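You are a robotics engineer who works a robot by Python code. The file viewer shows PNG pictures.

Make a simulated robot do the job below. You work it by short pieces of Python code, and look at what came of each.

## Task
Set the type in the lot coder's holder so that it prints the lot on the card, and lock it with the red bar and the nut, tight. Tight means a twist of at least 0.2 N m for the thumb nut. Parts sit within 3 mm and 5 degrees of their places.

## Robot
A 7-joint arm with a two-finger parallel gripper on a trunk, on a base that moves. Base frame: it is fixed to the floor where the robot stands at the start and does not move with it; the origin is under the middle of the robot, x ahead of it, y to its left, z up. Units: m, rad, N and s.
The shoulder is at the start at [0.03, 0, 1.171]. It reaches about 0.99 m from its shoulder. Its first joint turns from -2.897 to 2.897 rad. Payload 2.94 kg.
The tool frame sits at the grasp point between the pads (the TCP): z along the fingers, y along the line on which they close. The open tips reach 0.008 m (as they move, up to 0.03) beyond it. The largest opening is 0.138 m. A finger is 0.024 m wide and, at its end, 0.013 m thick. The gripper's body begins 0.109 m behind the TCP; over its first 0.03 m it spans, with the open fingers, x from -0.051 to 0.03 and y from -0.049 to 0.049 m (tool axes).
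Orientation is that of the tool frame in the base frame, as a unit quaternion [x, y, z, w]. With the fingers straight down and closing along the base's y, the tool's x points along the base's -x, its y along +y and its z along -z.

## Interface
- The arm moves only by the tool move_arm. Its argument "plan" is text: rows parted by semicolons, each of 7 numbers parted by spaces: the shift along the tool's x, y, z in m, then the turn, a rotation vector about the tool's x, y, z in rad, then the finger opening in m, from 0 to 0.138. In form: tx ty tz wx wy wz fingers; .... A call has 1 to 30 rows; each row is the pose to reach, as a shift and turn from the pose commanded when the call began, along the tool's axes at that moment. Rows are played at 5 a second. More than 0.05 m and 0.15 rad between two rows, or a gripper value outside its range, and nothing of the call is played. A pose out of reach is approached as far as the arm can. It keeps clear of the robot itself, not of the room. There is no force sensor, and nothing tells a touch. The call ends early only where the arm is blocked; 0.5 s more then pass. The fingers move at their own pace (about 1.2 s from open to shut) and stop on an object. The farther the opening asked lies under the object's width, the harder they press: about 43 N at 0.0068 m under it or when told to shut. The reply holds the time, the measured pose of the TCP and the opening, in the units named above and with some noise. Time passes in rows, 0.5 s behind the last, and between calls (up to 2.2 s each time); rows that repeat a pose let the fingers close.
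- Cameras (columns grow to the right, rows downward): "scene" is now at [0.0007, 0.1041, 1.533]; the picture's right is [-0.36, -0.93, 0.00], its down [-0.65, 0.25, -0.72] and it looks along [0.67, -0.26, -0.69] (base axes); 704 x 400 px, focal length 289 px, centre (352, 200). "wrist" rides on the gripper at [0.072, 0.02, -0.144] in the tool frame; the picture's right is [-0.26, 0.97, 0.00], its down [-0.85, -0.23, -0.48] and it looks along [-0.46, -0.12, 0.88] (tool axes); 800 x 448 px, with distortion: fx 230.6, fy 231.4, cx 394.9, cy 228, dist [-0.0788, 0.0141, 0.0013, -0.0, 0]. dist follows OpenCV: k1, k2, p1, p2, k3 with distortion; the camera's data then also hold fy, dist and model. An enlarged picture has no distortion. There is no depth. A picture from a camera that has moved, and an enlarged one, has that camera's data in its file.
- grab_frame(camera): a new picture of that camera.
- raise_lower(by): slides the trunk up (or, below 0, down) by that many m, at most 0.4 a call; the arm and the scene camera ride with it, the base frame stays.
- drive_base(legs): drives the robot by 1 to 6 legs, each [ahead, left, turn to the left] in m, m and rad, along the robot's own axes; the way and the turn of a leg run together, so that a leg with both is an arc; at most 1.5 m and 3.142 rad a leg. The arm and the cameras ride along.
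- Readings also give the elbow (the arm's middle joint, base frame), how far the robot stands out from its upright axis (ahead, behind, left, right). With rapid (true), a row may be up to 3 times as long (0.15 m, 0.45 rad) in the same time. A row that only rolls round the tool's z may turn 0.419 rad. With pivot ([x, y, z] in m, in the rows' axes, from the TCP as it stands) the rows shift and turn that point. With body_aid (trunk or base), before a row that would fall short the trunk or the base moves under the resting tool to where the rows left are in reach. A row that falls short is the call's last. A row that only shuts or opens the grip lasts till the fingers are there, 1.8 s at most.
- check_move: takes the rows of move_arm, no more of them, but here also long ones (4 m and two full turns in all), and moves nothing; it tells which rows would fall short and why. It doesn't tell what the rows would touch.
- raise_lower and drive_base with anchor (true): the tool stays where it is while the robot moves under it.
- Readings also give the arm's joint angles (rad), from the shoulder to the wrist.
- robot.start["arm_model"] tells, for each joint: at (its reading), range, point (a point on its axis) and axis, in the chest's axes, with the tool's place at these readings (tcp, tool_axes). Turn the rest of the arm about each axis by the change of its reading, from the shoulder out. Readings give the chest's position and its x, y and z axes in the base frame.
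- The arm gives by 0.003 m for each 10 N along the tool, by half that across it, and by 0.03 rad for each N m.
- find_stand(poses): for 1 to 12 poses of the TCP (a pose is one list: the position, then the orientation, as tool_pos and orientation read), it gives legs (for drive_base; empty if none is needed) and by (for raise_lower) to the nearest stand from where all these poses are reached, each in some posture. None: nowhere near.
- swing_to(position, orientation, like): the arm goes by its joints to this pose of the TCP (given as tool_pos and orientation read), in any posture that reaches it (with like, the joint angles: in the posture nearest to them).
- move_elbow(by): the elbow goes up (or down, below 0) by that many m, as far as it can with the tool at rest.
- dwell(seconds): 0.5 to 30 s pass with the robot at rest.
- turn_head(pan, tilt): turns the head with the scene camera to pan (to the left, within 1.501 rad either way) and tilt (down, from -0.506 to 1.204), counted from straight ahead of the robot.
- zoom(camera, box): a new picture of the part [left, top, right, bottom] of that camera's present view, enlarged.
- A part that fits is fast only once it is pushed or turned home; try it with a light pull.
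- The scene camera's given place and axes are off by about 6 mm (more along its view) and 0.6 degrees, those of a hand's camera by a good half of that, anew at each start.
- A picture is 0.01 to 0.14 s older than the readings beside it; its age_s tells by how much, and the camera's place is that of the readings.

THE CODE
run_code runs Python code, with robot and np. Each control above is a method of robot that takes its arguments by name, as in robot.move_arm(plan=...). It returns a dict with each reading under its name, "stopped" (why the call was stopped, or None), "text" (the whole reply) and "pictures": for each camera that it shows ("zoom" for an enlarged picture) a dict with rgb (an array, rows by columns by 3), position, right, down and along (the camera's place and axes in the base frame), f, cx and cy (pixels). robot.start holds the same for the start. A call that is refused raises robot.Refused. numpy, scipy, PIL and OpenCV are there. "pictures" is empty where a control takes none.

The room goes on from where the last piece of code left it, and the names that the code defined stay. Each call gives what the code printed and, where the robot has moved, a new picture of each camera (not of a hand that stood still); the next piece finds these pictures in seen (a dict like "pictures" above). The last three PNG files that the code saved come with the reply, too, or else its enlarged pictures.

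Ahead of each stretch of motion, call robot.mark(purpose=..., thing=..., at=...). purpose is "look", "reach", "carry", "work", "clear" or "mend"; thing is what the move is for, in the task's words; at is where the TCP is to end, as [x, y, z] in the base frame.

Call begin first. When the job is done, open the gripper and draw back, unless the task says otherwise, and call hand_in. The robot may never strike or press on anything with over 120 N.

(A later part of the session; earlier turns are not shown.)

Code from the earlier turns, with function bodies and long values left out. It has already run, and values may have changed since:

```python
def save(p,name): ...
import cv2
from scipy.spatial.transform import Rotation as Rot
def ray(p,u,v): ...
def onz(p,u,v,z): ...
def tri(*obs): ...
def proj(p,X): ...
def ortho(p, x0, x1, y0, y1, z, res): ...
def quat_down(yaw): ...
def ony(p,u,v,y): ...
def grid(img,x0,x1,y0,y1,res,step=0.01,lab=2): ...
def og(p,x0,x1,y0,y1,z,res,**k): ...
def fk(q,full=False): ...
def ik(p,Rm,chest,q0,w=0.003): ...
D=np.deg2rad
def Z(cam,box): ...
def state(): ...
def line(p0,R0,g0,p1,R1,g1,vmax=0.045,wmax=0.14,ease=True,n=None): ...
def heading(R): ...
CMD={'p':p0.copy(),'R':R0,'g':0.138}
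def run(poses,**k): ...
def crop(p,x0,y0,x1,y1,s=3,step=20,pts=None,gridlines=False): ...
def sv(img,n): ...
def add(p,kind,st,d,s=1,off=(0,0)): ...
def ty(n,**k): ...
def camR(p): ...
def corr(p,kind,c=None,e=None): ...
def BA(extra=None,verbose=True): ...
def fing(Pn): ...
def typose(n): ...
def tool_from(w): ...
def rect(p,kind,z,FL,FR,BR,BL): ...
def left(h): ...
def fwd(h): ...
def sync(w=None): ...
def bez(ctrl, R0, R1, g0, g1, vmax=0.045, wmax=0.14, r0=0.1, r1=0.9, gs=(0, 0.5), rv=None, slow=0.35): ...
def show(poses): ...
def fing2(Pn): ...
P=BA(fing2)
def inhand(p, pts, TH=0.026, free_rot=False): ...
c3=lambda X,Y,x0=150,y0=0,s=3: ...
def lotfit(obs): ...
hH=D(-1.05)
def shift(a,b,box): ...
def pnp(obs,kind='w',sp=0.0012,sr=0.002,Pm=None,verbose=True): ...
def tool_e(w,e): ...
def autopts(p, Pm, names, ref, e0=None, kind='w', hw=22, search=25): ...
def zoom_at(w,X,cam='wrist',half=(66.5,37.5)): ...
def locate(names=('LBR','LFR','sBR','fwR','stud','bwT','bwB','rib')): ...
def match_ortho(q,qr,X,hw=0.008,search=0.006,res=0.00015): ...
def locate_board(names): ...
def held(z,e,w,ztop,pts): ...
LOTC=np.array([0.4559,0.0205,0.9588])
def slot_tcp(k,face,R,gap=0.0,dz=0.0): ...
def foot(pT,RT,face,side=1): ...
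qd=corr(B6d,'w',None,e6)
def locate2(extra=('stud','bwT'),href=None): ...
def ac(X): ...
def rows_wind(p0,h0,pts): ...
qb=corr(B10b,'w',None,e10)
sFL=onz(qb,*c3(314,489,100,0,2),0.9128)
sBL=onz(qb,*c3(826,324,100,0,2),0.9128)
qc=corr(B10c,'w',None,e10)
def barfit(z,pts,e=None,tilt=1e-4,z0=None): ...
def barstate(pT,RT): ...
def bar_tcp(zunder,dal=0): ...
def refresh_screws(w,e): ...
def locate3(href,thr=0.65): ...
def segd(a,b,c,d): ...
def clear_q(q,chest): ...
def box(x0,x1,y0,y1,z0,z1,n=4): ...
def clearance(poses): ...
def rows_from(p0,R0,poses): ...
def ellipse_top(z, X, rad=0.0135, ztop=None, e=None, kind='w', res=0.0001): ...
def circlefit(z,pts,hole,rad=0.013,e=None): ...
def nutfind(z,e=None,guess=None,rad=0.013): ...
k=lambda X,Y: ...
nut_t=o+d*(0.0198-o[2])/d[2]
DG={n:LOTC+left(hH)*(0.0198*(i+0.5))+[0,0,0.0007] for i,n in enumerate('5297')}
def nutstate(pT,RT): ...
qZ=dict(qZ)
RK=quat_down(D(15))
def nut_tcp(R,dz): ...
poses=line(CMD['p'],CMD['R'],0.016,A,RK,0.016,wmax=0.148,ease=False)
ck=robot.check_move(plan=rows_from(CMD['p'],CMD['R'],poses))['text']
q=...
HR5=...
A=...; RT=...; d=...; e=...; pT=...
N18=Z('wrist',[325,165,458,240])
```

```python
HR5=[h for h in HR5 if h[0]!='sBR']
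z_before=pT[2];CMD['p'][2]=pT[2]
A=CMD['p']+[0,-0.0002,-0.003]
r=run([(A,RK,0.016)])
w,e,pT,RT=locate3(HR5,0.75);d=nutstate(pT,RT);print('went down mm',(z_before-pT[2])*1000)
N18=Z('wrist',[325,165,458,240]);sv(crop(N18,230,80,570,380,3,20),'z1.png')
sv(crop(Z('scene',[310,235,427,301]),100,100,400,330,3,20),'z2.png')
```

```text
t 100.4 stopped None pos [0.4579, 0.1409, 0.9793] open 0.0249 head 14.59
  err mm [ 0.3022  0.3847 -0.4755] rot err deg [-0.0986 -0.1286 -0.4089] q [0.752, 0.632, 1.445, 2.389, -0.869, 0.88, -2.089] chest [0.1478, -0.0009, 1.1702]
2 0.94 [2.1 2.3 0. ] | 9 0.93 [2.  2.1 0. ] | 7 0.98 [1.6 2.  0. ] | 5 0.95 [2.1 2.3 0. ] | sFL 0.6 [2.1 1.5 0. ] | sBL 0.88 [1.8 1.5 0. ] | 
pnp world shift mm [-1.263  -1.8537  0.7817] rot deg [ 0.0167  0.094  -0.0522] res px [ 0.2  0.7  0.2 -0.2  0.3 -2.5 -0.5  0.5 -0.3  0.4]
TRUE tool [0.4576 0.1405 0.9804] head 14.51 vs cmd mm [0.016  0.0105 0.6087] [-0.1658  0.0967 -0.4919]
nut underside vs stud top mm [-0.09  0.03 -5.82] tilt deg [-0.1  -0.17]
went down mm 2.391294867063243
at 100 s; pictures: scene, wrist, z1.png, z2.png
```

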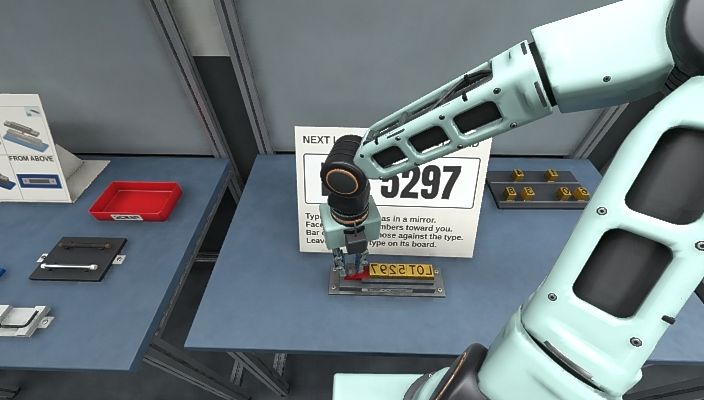

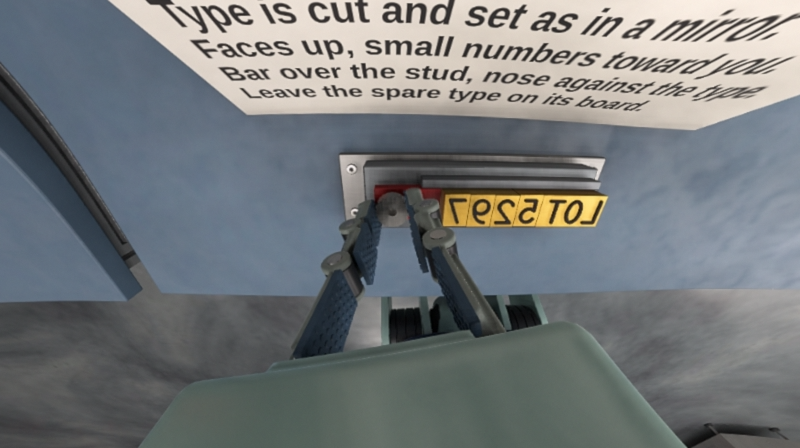

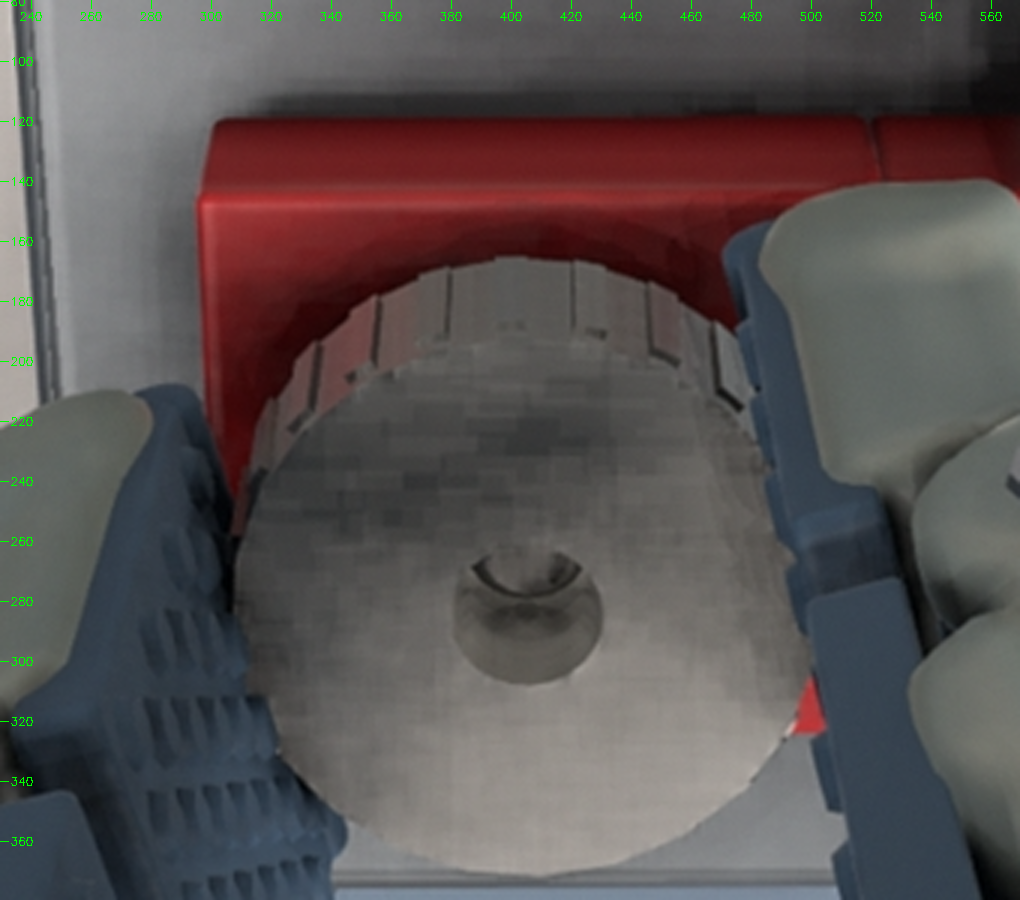

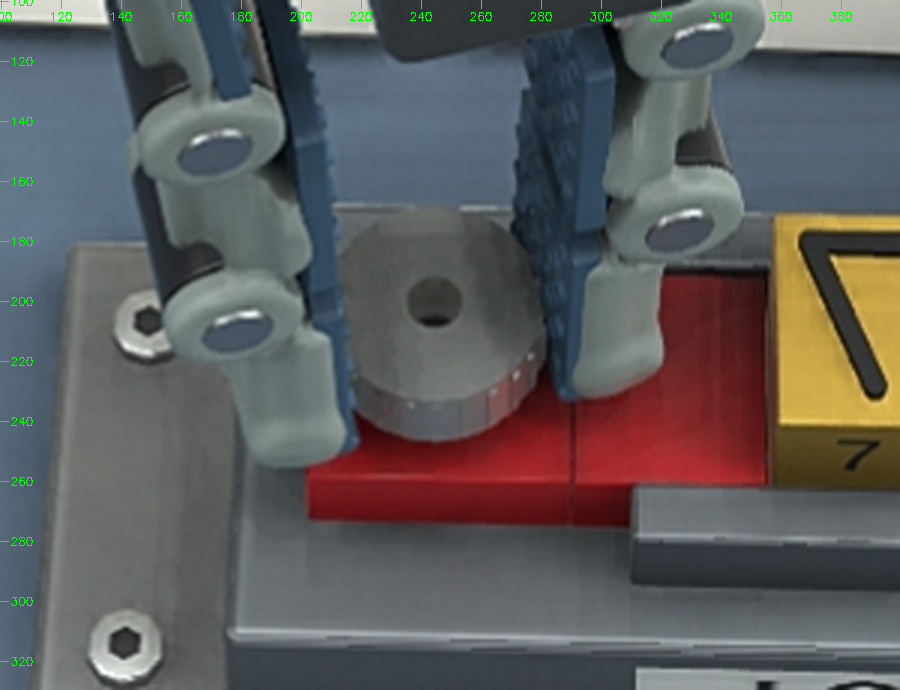

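```python
def roll_rows(ang,dz,g,step=0.4,dz0=0.0,dxy=(0,0)):
    n=int(np.ceil(abs(ang)/step));p0_,R0_=CMD['p'].copy(),CMD['R'];out=[]
    for i in range(1,n+1):
        s=i/n;out.append((p0_+np.array([dxy[0]*s,dxy[1]*s,dz0+dz*s]),R0_*Rot.from_rotvec([0,0,ang*s]),g))
    return out
def rows_from(p0,R0,poses):
    out=[];prev=np.zeros(3)
    for p,R,g in poses:
        t=R0.inv().apply(np.array(p)-p0);w=(R0.inv()*R).as_rotvec();n=np.linalg.norm(w)
        if n>1e-6:
            c=[w+w/n*2*np.pi*k for k in(-2,-1,0,1,2)];w=min(c,key=lambda x:np.linalg.norm(x-prev))
        prev=w;out.append(' '.join('%.5f'%v for v in np.r_[t,w,g]))
    return '; '.join(out)
z0_=pT[2]
poses=[(CMD['p']+[0,0,-0.0012],CMD['R'],0.022)]+roll_rows(5.4,-0.001,0.022,dz0=-0.0012)
print(clearance(poses).min(),robot.check_move(plan=rows_from(CMD['p'],CMD['R'],poses))['text'])
robot.mark(purpose="work",thing="thumb nut",at=list(poses[-1][0]))
try:
    r=run(poses)
except robot.Refused as ex:
    print('refused',ex)
else:
    print(r['text'])
    w,e,pT,RT=locate3(HR5,0.75);d=nutstate(pT,RT);print('went down mm',(z0_-pT[2])*1000)
    N18=Z('wrist',[325,165,458,240]);sv(crop(N18,230,80,570,380,3,20),'z1.png')
    sv(crop(Z('scene',[310,235,427,301]),100,100,400,330,3,20),'z2.png')
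```

```text
0.03675650887079499 every row is in reach
t 104.0 stopped None pos [0.458, 0.1424, 0.9775] open 0.024 head 65.41
  err mm [ 0.4022  1.8847 -0.0755] rot err deg [-0.0064 -0.4133 -0.1943] q [-0.122, 0.168, 0.374, 2.398, -0.119, 0.585, 2.59] chest [0.1481, -0.0008, 1.1706]
t: 104.0
tool_pos: [0.458, 0.1424, 0.9775]
orientation: [0.841, 0.54, 0.003, 0.002]
opening: 0.024
joint angles: [-0.122, 0.168, 0.374, 2.398, -0.119, 0.585, 2.59]
elbow: [0.2672, 0.0217, 1.5204]
joints allow a turn about the tool's z of: [0.524, -6.283]
trunk travel left (down, up): [-0.39, 0.064]
robot x, y, heading: [0.1508, 0.0016, -0.001]
stands out: [0.379, 0.283, 0.283, 0.283]
chest position: [0.1481, -0.0008, 1.1706]
chest axes: [[1.0, -0.0011, 0.0001], [0.0011, 1.0, 0.0], [-0.0001, 0.0, 1.0]]
head pan, tilt: [0.0, 0.85]
2 0 None | 9 0 None | 7 0.16 [-4.4  0.2  0. ] | 5 0 None | sFL 0.87 [1.2 1.8 0. ] | sBL 0.79 [1.  1.8 0. ] | 
pnp world shift mm [-0.7738 -1.5843  0.791 ] rot deg [-0.0465  0.0259  0.0026] res px [-0.1  0.1  0.1  0. ]
TRUE tool [0.4576 0.1405 0.9776] head 65.37 vs cmd mm [-0.003  -0.0322 -0.0098] [-0.1569 -0.4397 -0.2314]
nut underside vs stud top mm [-0.01  0.23 -8.63] tilt deg [ 0.44 -0.16]
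went down mm 2.818487825120175
at 104 s; pictures: scene, wrist, z1.png, z2.png
```

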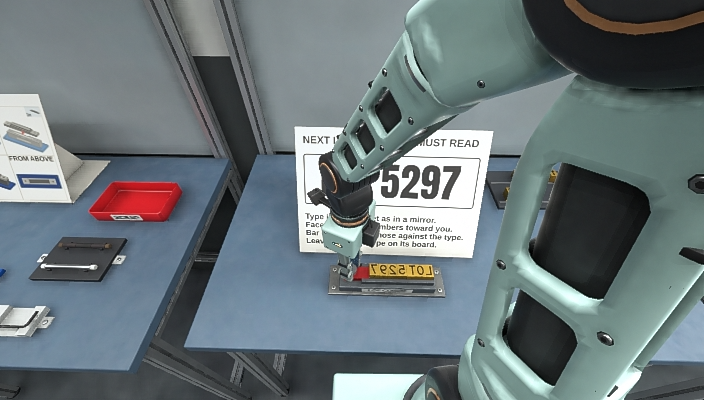

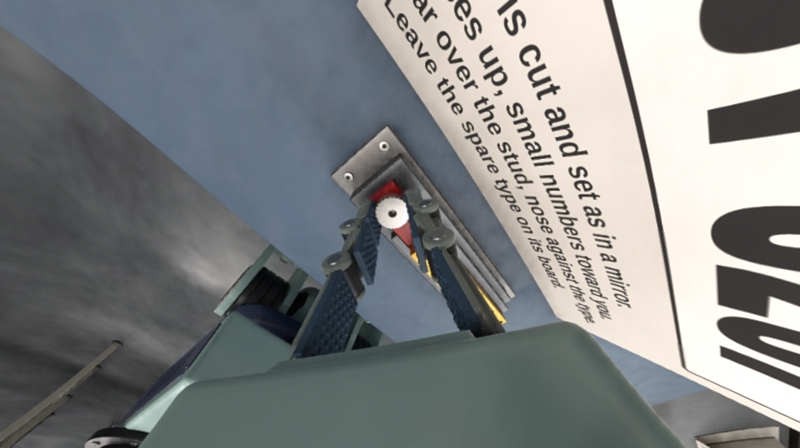

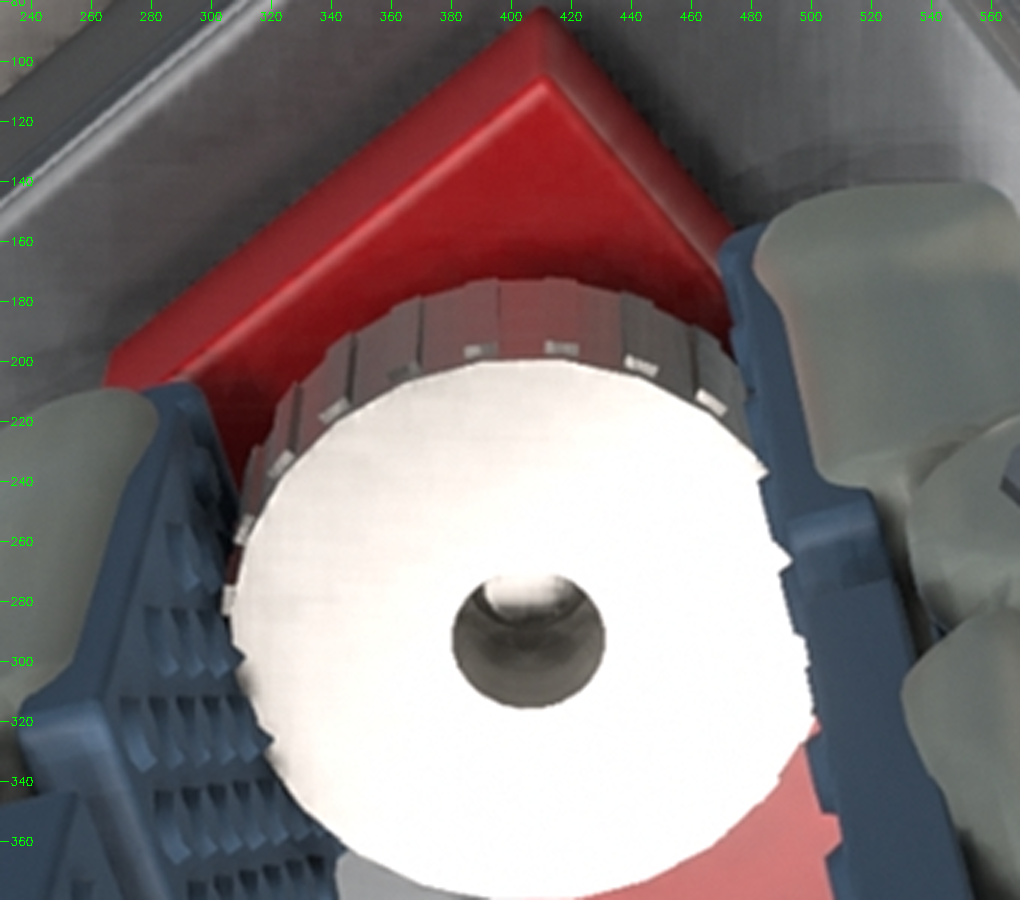

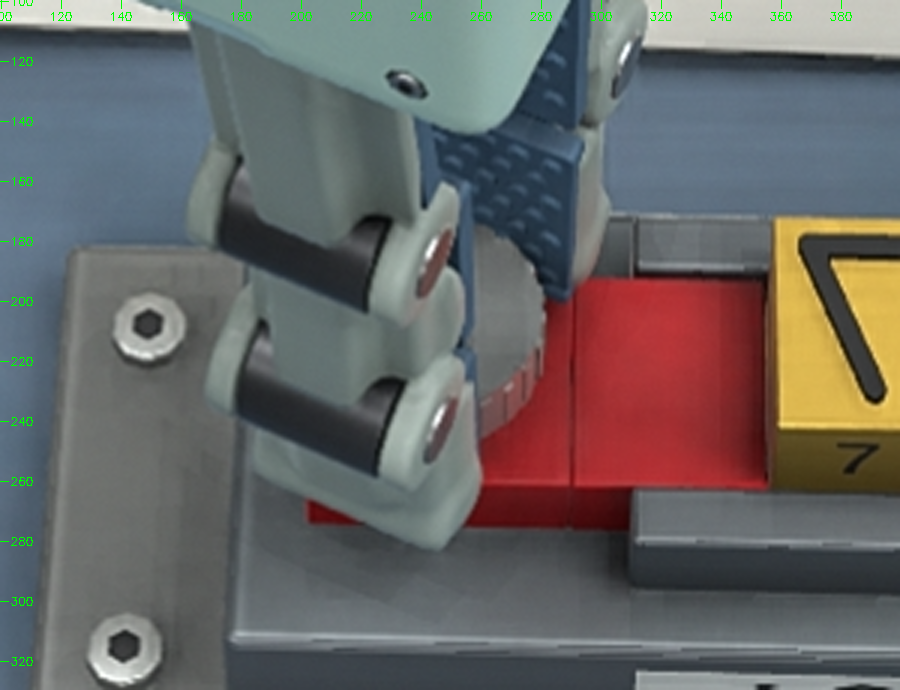

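```python
N18a=N18;eN18a=e.copy()
poses=[(CMD['p'].copy(),CMD['R'],0.036)]+roll_rows(-5.4,0.0,0.036)
r=run(poses);print(r['text'].split('\n')[6])
w,e,pT,RT=locate3(HR5,0.75)
N19=Z('wrist',[325,165,458,240]);sv(crop(N19,230,80,570,400,3,20),'z1.png')
F19=Z('scene',[310,235,427,301]);sv(crop(F19,100,100,400,330,3,20),'z2.png')
```

```text
t 107.6 stopped None pos [0.458, 0.1428, 0.9762] open 0.0354 head 15.17
  err mm [ 0.4022  2.2847 -1.3755] rot err deg [ 0.1286 -0.0987  0.1741] q [0.745, 0.641, 1.435, 2.398, -0.888, 0.867, -2.079] chest [0.1477, -0.0011, 1.1704]
joints allow a turn about the tool's z of: [5.934, -1.222]
2 0.94 [1.2 1.2 0. ] | 9 0.92 [1.  0.9 0. ] | 7 0.78 [0.6 0.6 0. ] | 5 0.95 [1.2 1.3 0. ] | sFL 0.17 [3.5 1.9 0. ] | sBL 0.87 [ 0.3 -0.4  0. ] | 
pnp world shift mm [ 0.2579 -0.1619  2.0879] rot deg [ 0.0122  0.0393 -0.1389] res px [ 0.3  0.9  0.4 -0.1  0.  -2.1 -0.5  0.3 -0.3  0.2]
TRUE tool [0.457  0.1414 0.9767] head 15.01 vs cmd mm [-0.5745  0.8633 -0.8852] [ 0.0357 -0.0578  0.0064]
at 108 s; pictures: scene, wrist, z1.png, z2.png
```

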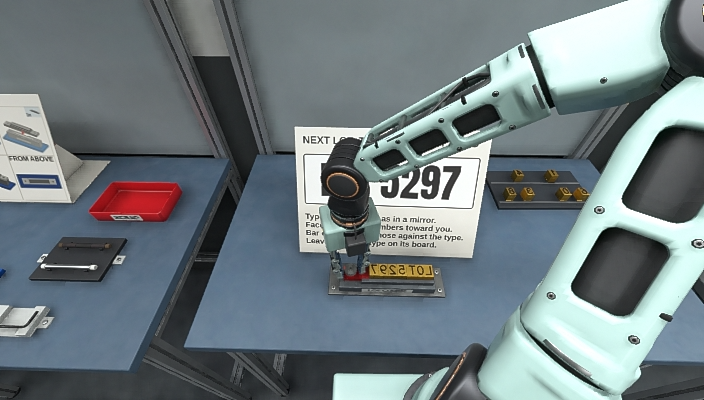

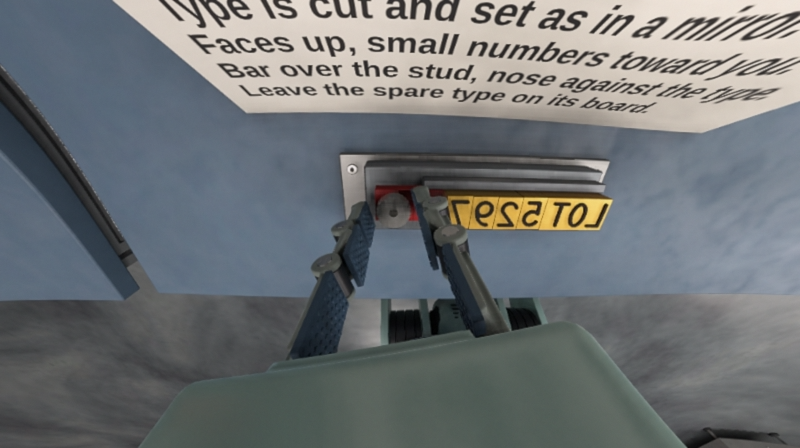

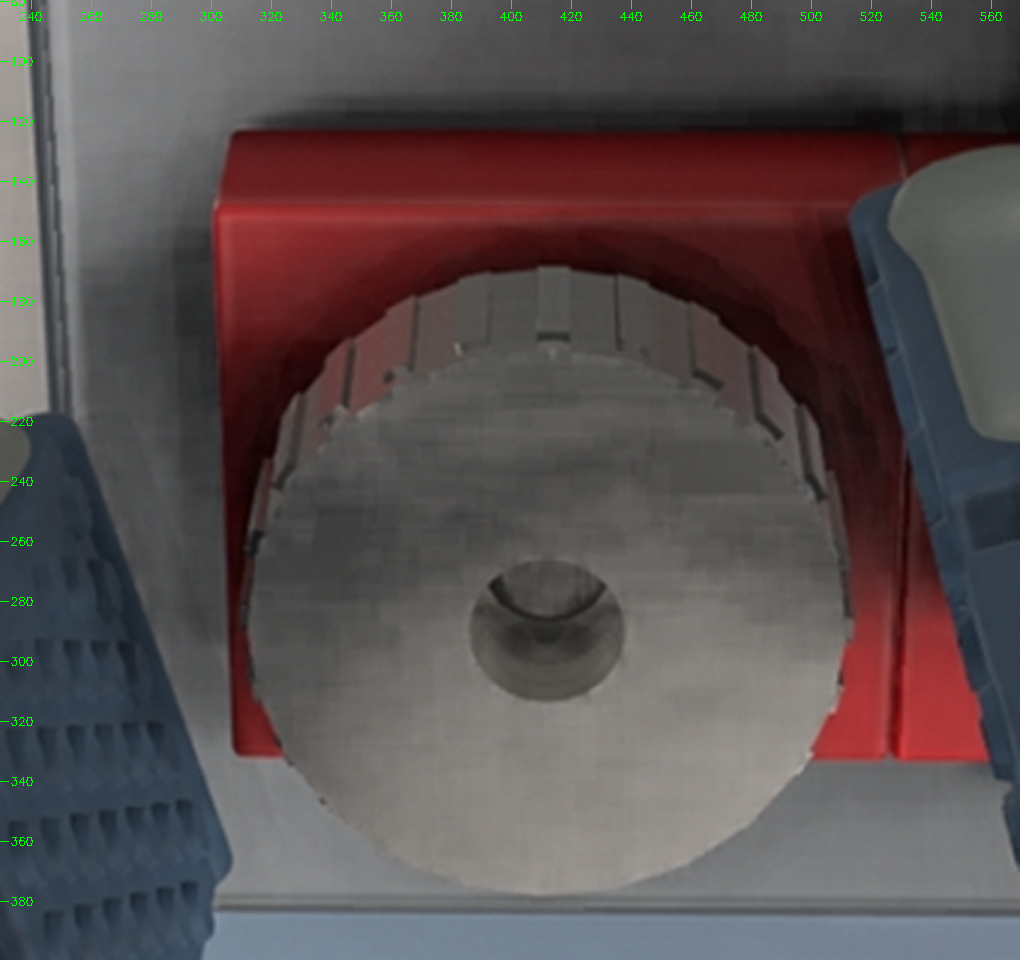

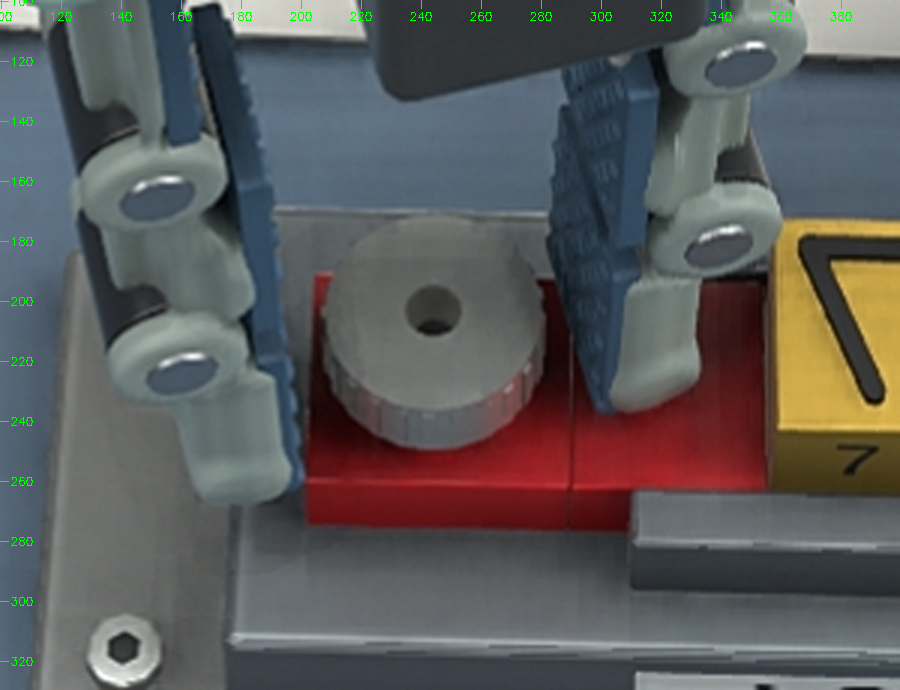

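```python
def scene_nut(ref=None):
    F=Z('scene',[310,235,427,301]);g=F['rgb'].astype(np.float32)
    def mt(box,ref,m=14):
        x0,y0,x1,y1=box;t=ref[y0:y1,x0:x1];im=g[y0-m:y1+m,x0-m:x1+m];mm=cv2.matchTemplate(im,t,cv2.TM_CCOEFF_NORMED);j,i=np.unravel_index(mm.argmax(),mm.shape)
        sub=lambda a,b,c:0.5*(a-c)/(a-2*b+c)
        return np.array([i+sub(*mm[j,i-1:i+2])-m,j+sub(*mm[j-1:j+2,i])-m]),mm.max()
    ref=F19['rgb'].astype(np.float32)
    a,sa=mt((220,232,270,255),ref);b,sb=mt((280,255,335,300),ref)
    drop=(a-b)[1]/1.277;print('nut shift px',a.round(2),round(sa,2),'holder',b.round(2),round(sb,2),'-> down mm %.2f'%drop);return F,drop
RST=CMD['R'];PST=CMD['p']+[0.0006,-0.0006,-0.0003];SH=[]
def cycle(g=0.022,ang=5.6):
    p0_=PST.copy()
    n=int(np.ceil(ang/0.4))
    fw=[(CMD['p'].copy(),RST,g)]+[(p0_+[0,0,-0.001*i/n],RST*Rot.from_rotvec([0,0,ang*i/n]),g) for i in range(1,n+1)]
    bk=[(fw[-1][0],fw[-1][1],0.035)]+[(p0_+[0,0,-0.001*(1-i/n)],RST*Rot.from_rotvec([0,0,ang*(1-i/n)]),0.035) for i in range(1,n+1)]
    robot.mark(purpose="work",thing="thumb nut",at=list(p0_))
    r=run(fw+bk)
    F,drop=scene_nut();SH.append(drop);return r,F
r,Fa=cycle()
if r['stopped'] is None: r,Fb=cycle()
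w,e,pT,RT=locate3(HR5,0.75)
sv(np.hstack([crop(x,150,140,370,300,3,20) for x in (Fa,Fb)]),'z2.png')
N20=Z('wrist',[325,165,458,240]);sv(crop(N20,230,80,570,400,3,20),'z1.png')
```

```text
t 114.7 stopped None pos [0.4579, 0.1399, 0.9751] open 0.0351 head 15.29
  err mm [-0.2978 -0.0153 -2.1755] rot err deg [0.     0.     0.2877] q [0.747, 0.641, 1.431, 2.391, -0.885, 0.874, -2.093] chest [0.1476, -0.001, 1.1687]
nut shift px [0.07 0.06] 0.98 holder [ 0.14 -1.13] 0.99 -> down mm 0.93
t 121.8 stopped None pos [0.4586, 0.1389, 0.9733] open 0.0351 head 14.93
  err mm [ 0.4022 -1.0153 -3.9755] rot err deg [ 0.0149 -0.1136 -0.0681] q [0.75, 0.634, 1.431, 2.398, -0.885, 0.864, -2.089] chest [0.1487, -0.0009, 1.1697]
nut shift px [0.21 2.08] 0.97 holder [ 0.08 -0.15] 0.99 -> down mm 1.75
2 0.94 [2.5 0.3 0. ] | 9 0.92 [2.3 0.1 0. ] | 7 0.66 [ 2.1 -0.   0. ] | 5 0.95 [2.5 0.3 0. ] | sFL 0.25 [ 2.4 -0.7  0. ] | sBL 0.88 [ 1.9 -0.6  0. ] | 
pnp world shift mm [-1.6295  0.1634  1.1302] rot deg [ 0.0301  0.0274 -0.1159] res px [ 0.3  0.4  0.3 -0.4 -0.5  0.1 -0.1 -0.1]
TRUE tool [0.4579 0.139  0.9763] head 14.84 vs cmd mm [-0.2844 -0.8723 -0.9339] [-0.0322 -0.1284 -0.1561]
at 122 s; pictures: scene, wrist, z2.png, z1.png
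```

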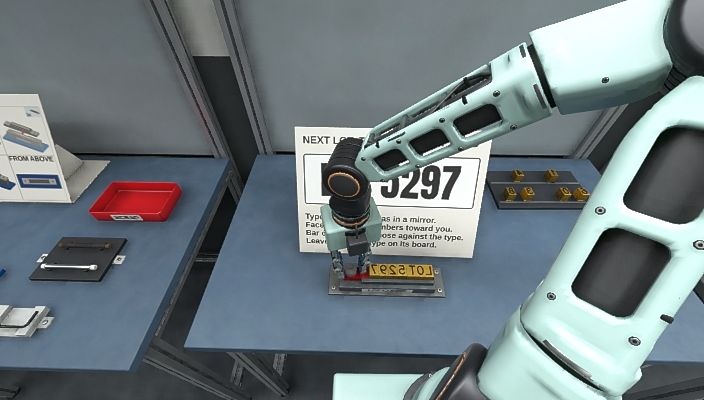

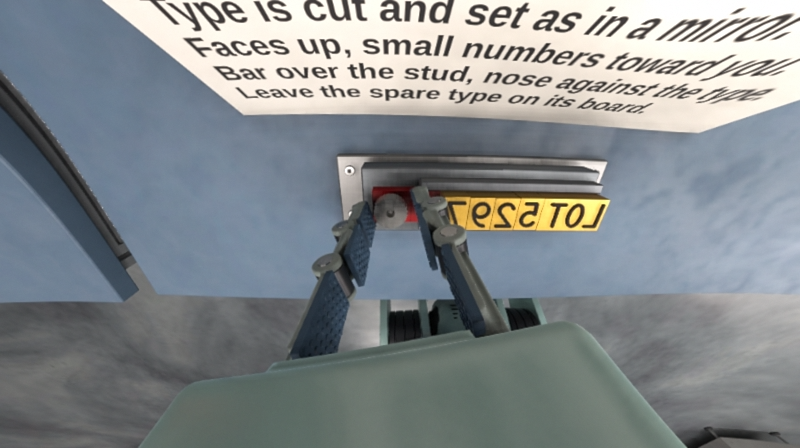

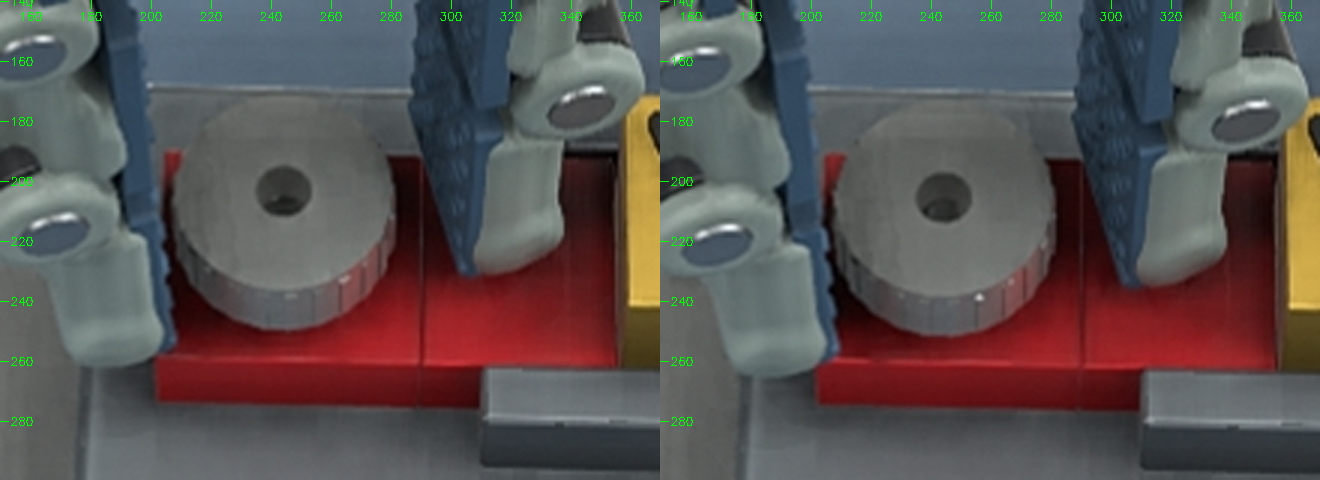

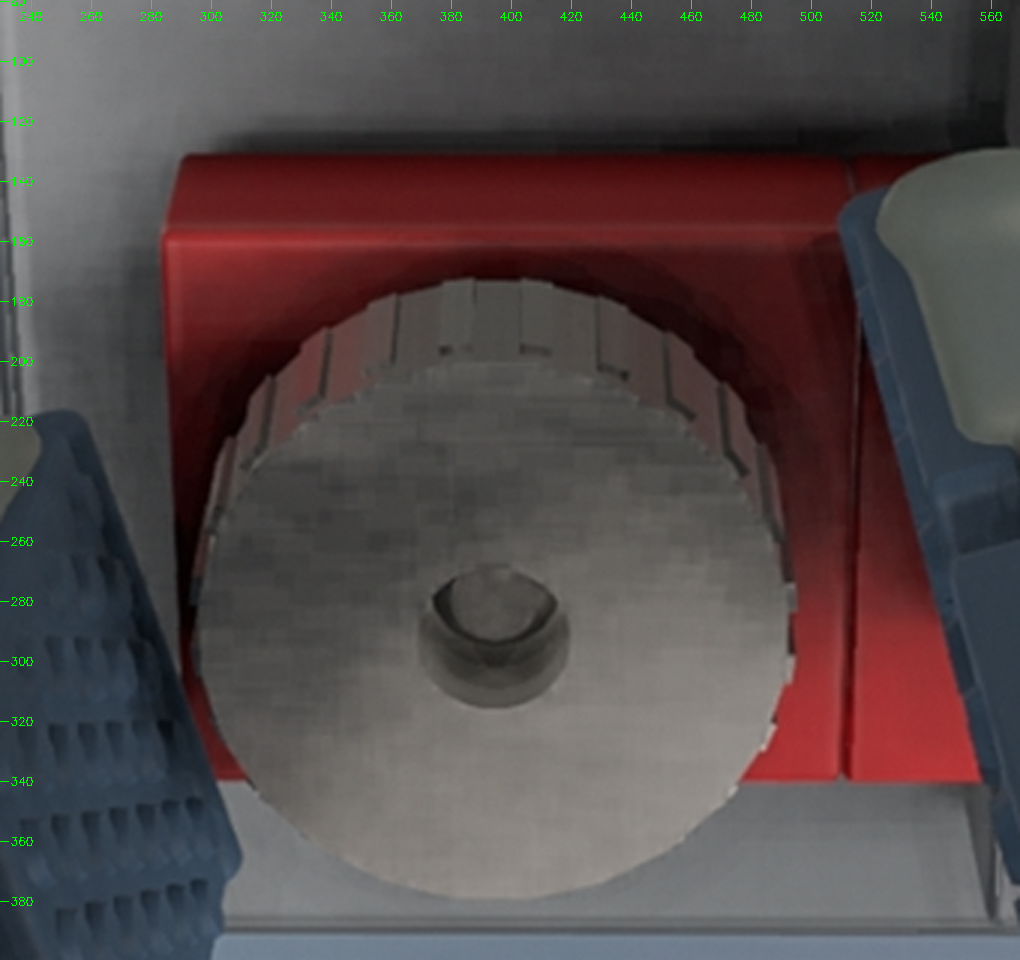

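```python
PST=PST+[0,0.0006,0.0];Fs=[]
for i in range(3):
    r,F=cycle();Fs.append(F)
    if r['stopped'] is not None or SH[-1]-SH[-2]<0.6: break
w,e,pT,RT=locate3(HR5,0.75)
sv(np.hstack([crop(x,170,150,330,300,3,20) for x in Fs]),'z2.png')
N20=Z('wrist',[325,165,458,240]);sv(crop(N20,230,80,570,400,3,20),'z1.png')
```

```text
t 128.8 stopped None pos [0.4583, 0.1418, 0.9742] open 0.0351 head 14.95
  err mm [ 0.1022  1.2847 -3.0755] rot err deg [-0.1137 -0.015  -0.0532] q [0.733, 0.618, 1.412, 2.393, -0.866, 0.853, -2.101] chest [0.1485, -0.0008, 1.1694]
nut shift px [0.87 2.08] 0.98 holder [ 0.91 -1.18] 0.99 -> down mm 2.55
t 135.7 stopped None pos [0.4586, 0.1422, 0.9751] open 0.0349 head 14.82
  err mm [ 0.4022  1.6847 -2.1755] rot err deg [-0.0687 -0.3557 -0.1816] q [0.733, 0.606, 1.412, 2.395, -0.859, 0.845, -2.105] chest [0.1485, -0.0008, 1.1697]
nut shift px [0.35 3.35] 0.96 holder [ 0.22 -0.52] 0.98 -> down mm 3.03
2 0.95 [1.2 0.1 0. ] | 9 0.93 [1.  0.1 0. ] | 7 0.75 [0.8 0.1 0. ] | 5 0.95 [ 1.1 -0.1  0. ] | sFL 0.19 [2.9 2.8 0. ] | sBL 0.87 [1.1 0.2 0. ] | 
pnp world shift mm [-1.0668 -0.4498 -0.1848] rot deg [ 0.0573  0.0193 -0.0616] res px [ 0.4  0.6  0.4 -0.5 -0.7 -0.  -0.1  0. ]
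TRUE tool [0.4582 0.141  0.977 ] head 14.86 vs cmd mm [-0.0341  0.4354 -0.2961] [-0.2142 -0.2435 -0.1401]
at 136 s; pictures: scene, wrist, z2.png, z1.png
```

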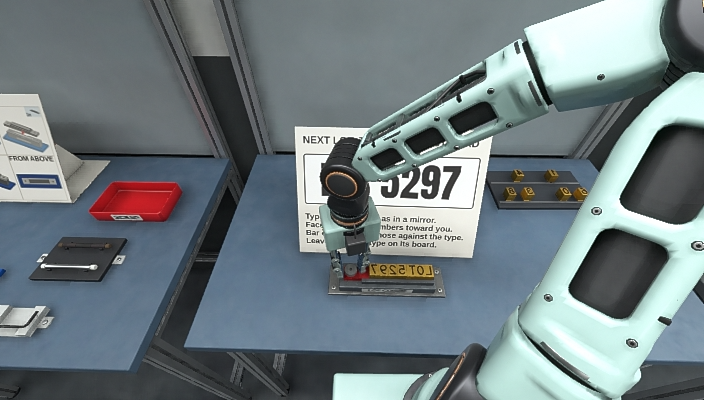

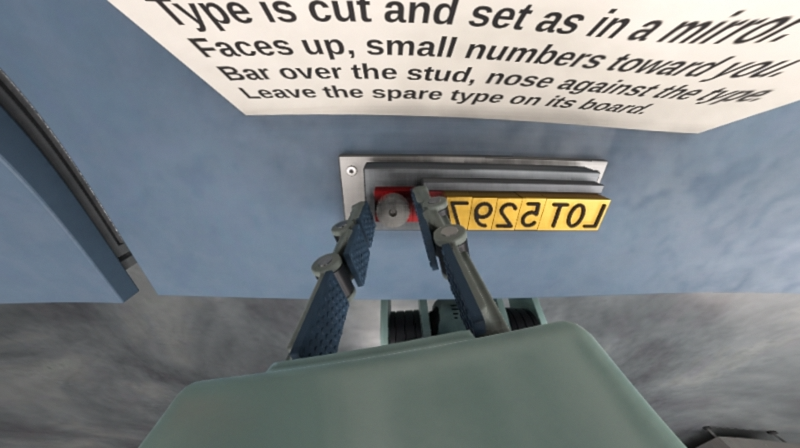

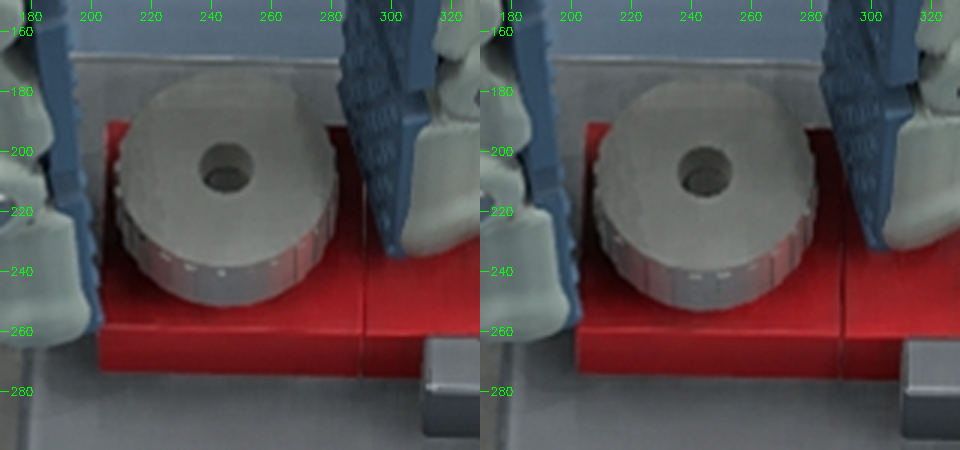

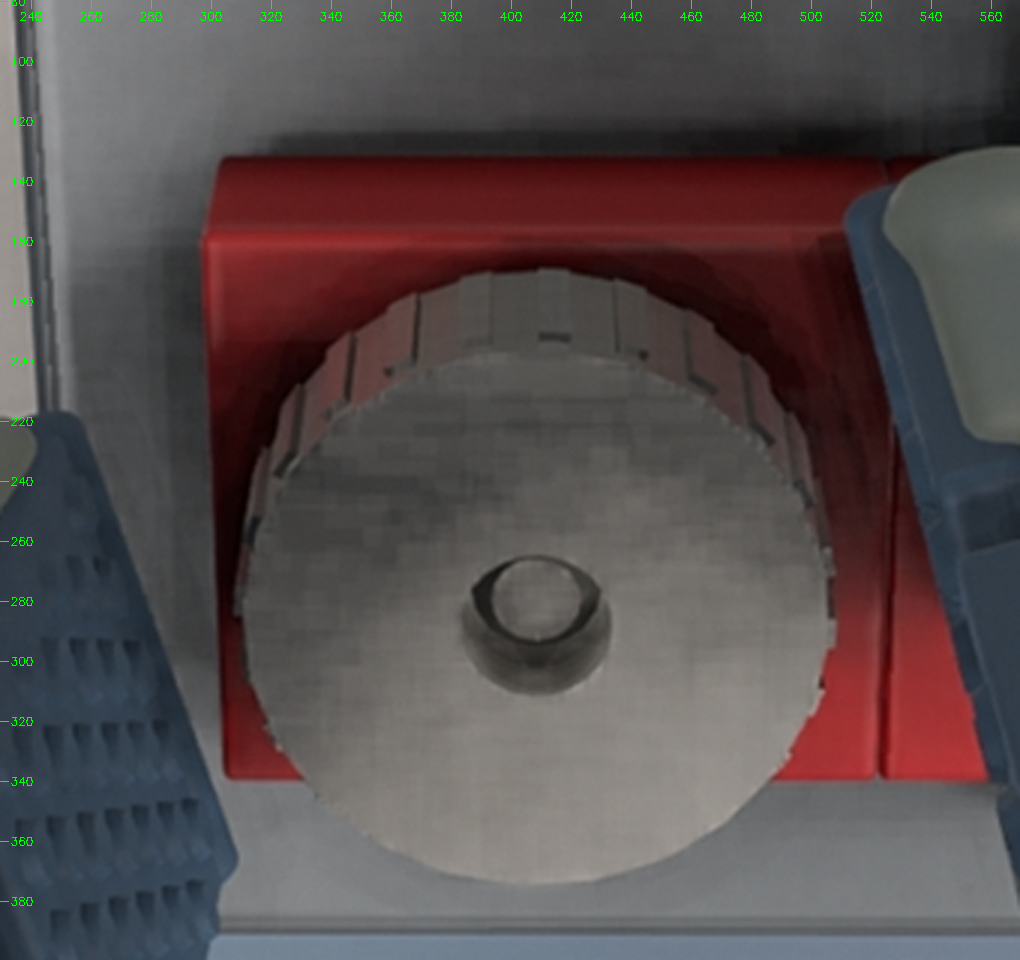

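```python
q=corr(N20,'w',None,e);k=lambda X,Y:c3(X,Y,230,80,3)
def zaxis(q,uv,xy):
    o,d=ray(q,*uv);t=((np.array(xy)-o[:2])@d[:2])/(d[:2]@d[:2]);X=o+t*d;return X
print('stud tip',zaxis(q,k(536,598),P['stud'][:2]),onz(q,*k(536,598),0.9544));ax=onz(q,*k(536,598),0.9544)[:2]
print('nut top',zaxis(q,k(536,625),ax))
xn=circlefit(N20,[k(536,352),k(536,885),k(243,612),k(829,612)],k(536,625),0.013,e)
for z in (0.945,0.946,0.947,0.948,0.949,0.95): print(z,'rim radius at ribs %.4f between %.4f'%(np.linalg.norm(onz(q,*k(553,268),z)[:2]-ax),np.linalg.norm(onz(q,*k(515,272),z)[:2]-ax)))
for z in (0.9438,0.9448): print('bar corners',ac(onz(q,*k(202,233),z)),ac(onz(q,*k(224,779),z)),ac(onz(q,*k(884,779),z)))
print('bar foot',ac(onz(q,*k(221,157),0.9328)))
F=Z('scene',[325,252,395,292]);qs=corr(F,'s')
print({k_:v for k_,v in F.items() if k_!='rgb'})
sv(crop(F,150,60,560,400,3,20),'z2.png')
sv(crop(N20,300,140,520,230,6,20),'z1.png')
```

```text
stud tip [0.458  0.1406 0.9541] [0.4581 0.1406 0.9544]
nut top [0.4581 0.1406 0.9573]
nut top [0.4573 0.1406 0.9556] [-0.07  0.01  0.02  0.03  0.08  0.01]
0.945 rim radius at ribs 0.0122 between 0.0120
0.946 rim radius at ribs 0.0125 between 0.0123
0.947 rim radius at ribs 0.0129 between 0.0127
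0.948 rim radius at ribs 0.0132 between 0.0130
0.949 rim radius at ribs 0.0136 between 0.0134
0.95 rim radius at ribs 0.0139 between 0.0137
bar corners [ 13.3705 135.2342  -1.    ] [-14.2848 135.1774  -1.    ] [-14.2463 103.1186  -1.    ]
bar corners [ 13.7133 135.1515   0.    ] [-13.7867 135.095    0.    ] [-13.7484 103.2162   0.    ]
bar foot [ 13.388  135.0998 -12.    ]
{'position': array([0.1504, 0.1338, 1.5247]), 'right': array([-0.0007, -1.    ,  0.0001]), 'down': array([-0.7509,  0.0004, -0.6605]), 'along': array([ 0.6605, -0.0005, -0.7509]), 'f': 2886.6, 'cx': 272.0, 'cy': -520.0, 'age_s': 0.03}
at 136 s; pictures: z2.png, z1.png
```

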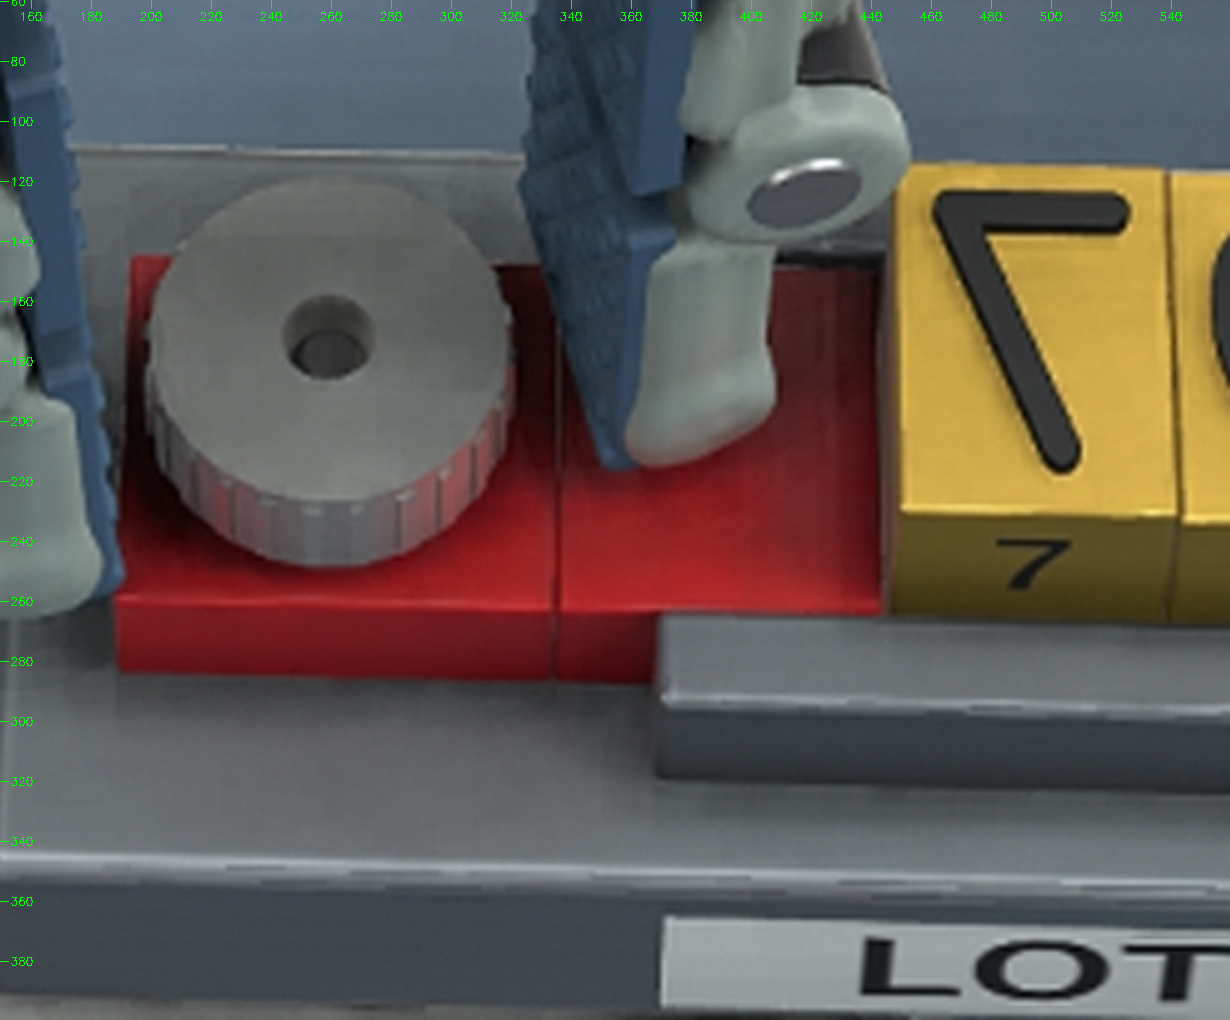

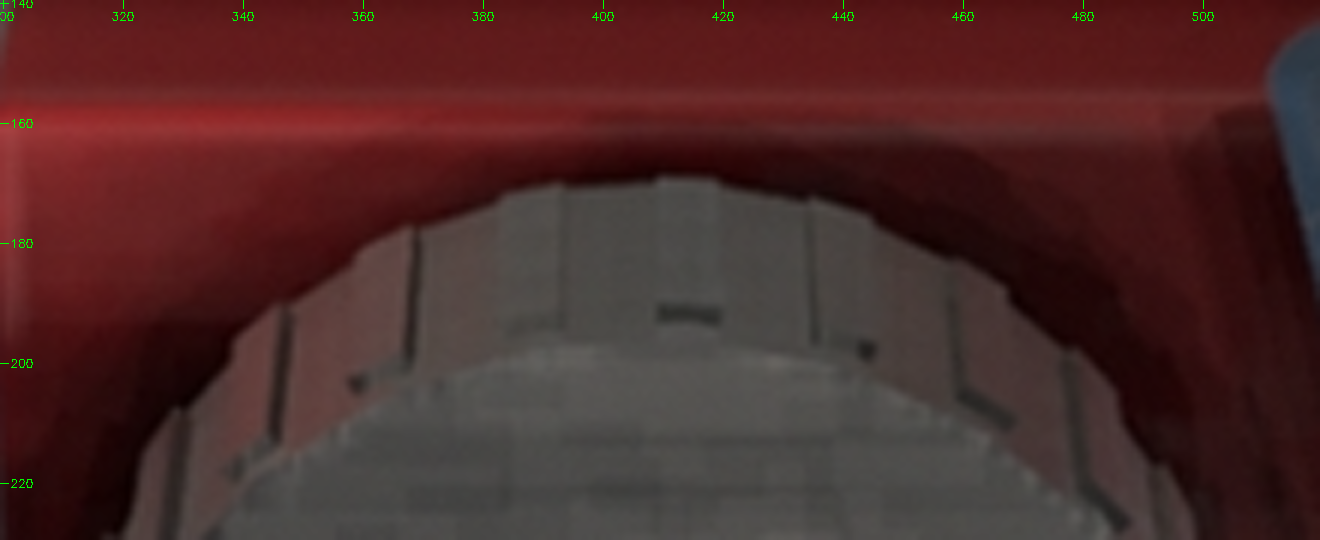

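```python
def bore():
    w,e,pT,RT=locate3(HR5,0.75)
    u,v=proj(corr(w,'w',None,e),P['stud']);z=Z('wrist',[u-33,v-19,u+33,v+19]);return z,e
Zs=[]
z,e=bore();Zs.append((z,e))
for i in range(2):
    r,F=cycle(g=0.019)
    z,e=bore();Zs.append((z,e))
    if r['stopped'] is not None: break
def topview(z,e,zz=0.9544,h=0.0055,res=2.5e-5):
    X=P['stud'];o=ortho(corr(z,'w',None,e),X[0]-h,X[0]+h,X[1]-h,X[1]+h,zz,res).astype(np.float32)
    return np.clip((o-o.min())/(o.max()-o.min())*255,0,255).astype(np.uint8)
sv(np.hstack([crop(topview(*x),0,0,440,440,1,40) for x in Zs]),'z1.png')
sv(crop(Z('scene',[325,252,395,292]),150,90,460,330,3,20),'z2.png')
```

```text
2 0.95 [1.2 0.1 0. ] | 9 0.93 [1.  0.1 0. ] | 7 0.75 [0.8 0.1 0. ] | 5 0.95 [ 1.1 -0.1  0. ] | sFL 0.19 [2.9 2.8 0. ] | sBL 0.88 [1.1 0.2 0. ] | 
pnp world shift mm [-1.0724 -0.4541 -0.2003] rot deg [ 0.0556  0.0186 -0.063 ] res px [ 0.4  0.6  0.4 -0.5 -0.7 -0.1 -0.1 -0. ]
TRUE tool [0.4582 0.1409 0.977 ] head 14.86 vs cmd mm [-0.038   0.4288 -0.3126] [-0.2158 -0.2441 -0.1415]
t 142.8 stopped None pos [0.4593, 0.1413, 0.9756] open 0.0349 head 15.17
  err mm [ 1.1022  0.7847 -1.6755] rot err deg [ 0.0299 -0.2273  0.1741] q [0.74, 0.593, 1.408, 2.398, -0.846, 0.831, -2.126] chest [0.1488, -0.001, 1.1696]
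nut shift px [0.   3.88] 0.97 holder [ 0.05 -0.02] 1.0 -> down mm 3.06
2 0.95 [1.4 1.2 0. ] | 9 0.93 [1.2 1.2 0. ] | 7 0.69 [1.  1.3 0. ] | 5 0.95 [1.4 0.9 0. ] | sFL 0 None | sBL 0.87 [1.3 1.7 0. ] | 
pnp world shift mm [-1.488 -1.673 -0.86 ] rot deg [ 0.0042  0.0221 -0.0948] res px [ 0.5  0.4  0.3 -0.6 -0.8  0.2 -0.1 -0. ]
TRUE tool [0.458  0.1401 0.977 ] head 15.17 vs cmd mm [-0.195  -0.443  -0.3049] [ 0.041  -0.3466  0.168 ]
t 149.9 stopped None pos [0.4595, 0.1417, 0.9755] open 0.0349 head 14.93
  err mm [ 1.3022  1.1847 -1.7755] rot err deg [ 0.0448 -0.3407 -0.0681] q [0.728, 0.574, 1.391, 2.396, -0.826, 0.817, -2.14] chest [0.1485, -0.0008, 1.1697]
nut shift px [0.23 3.49] 0.96 holder [ 0.14 -0.42] 0.99 -> down mm 3.07
2 0.95 [1.2 1.2 0. ] | 9 0.93 [1.1 1.3 0. ] | 7 0.7 [0.8 1.4 0. ] | 5 0.94 [1.2 0.9 0. ] | sFL 0.17 [3.9 4.1 0. ] | sBL 0.89 [1.3 1.8 0. ] | 
pnp world shift mm [-1.454  -1.7342 -0.9534] rot deg [ 0.0088  0.0277 -0.0457] res px [ 0.5  0.2  0.2 -0.3 -0.7  0.2 -0.   0. ]
TRUE tool [0.4583 0.1403 0.9768] head 14.93 vs cmd mm [ 0.0582 -0.2009 -0.4578] [-0.0373 -0.3149 -0.0658]
at 150 s; pictures: scene, wrist, z1.png, z2.png
```

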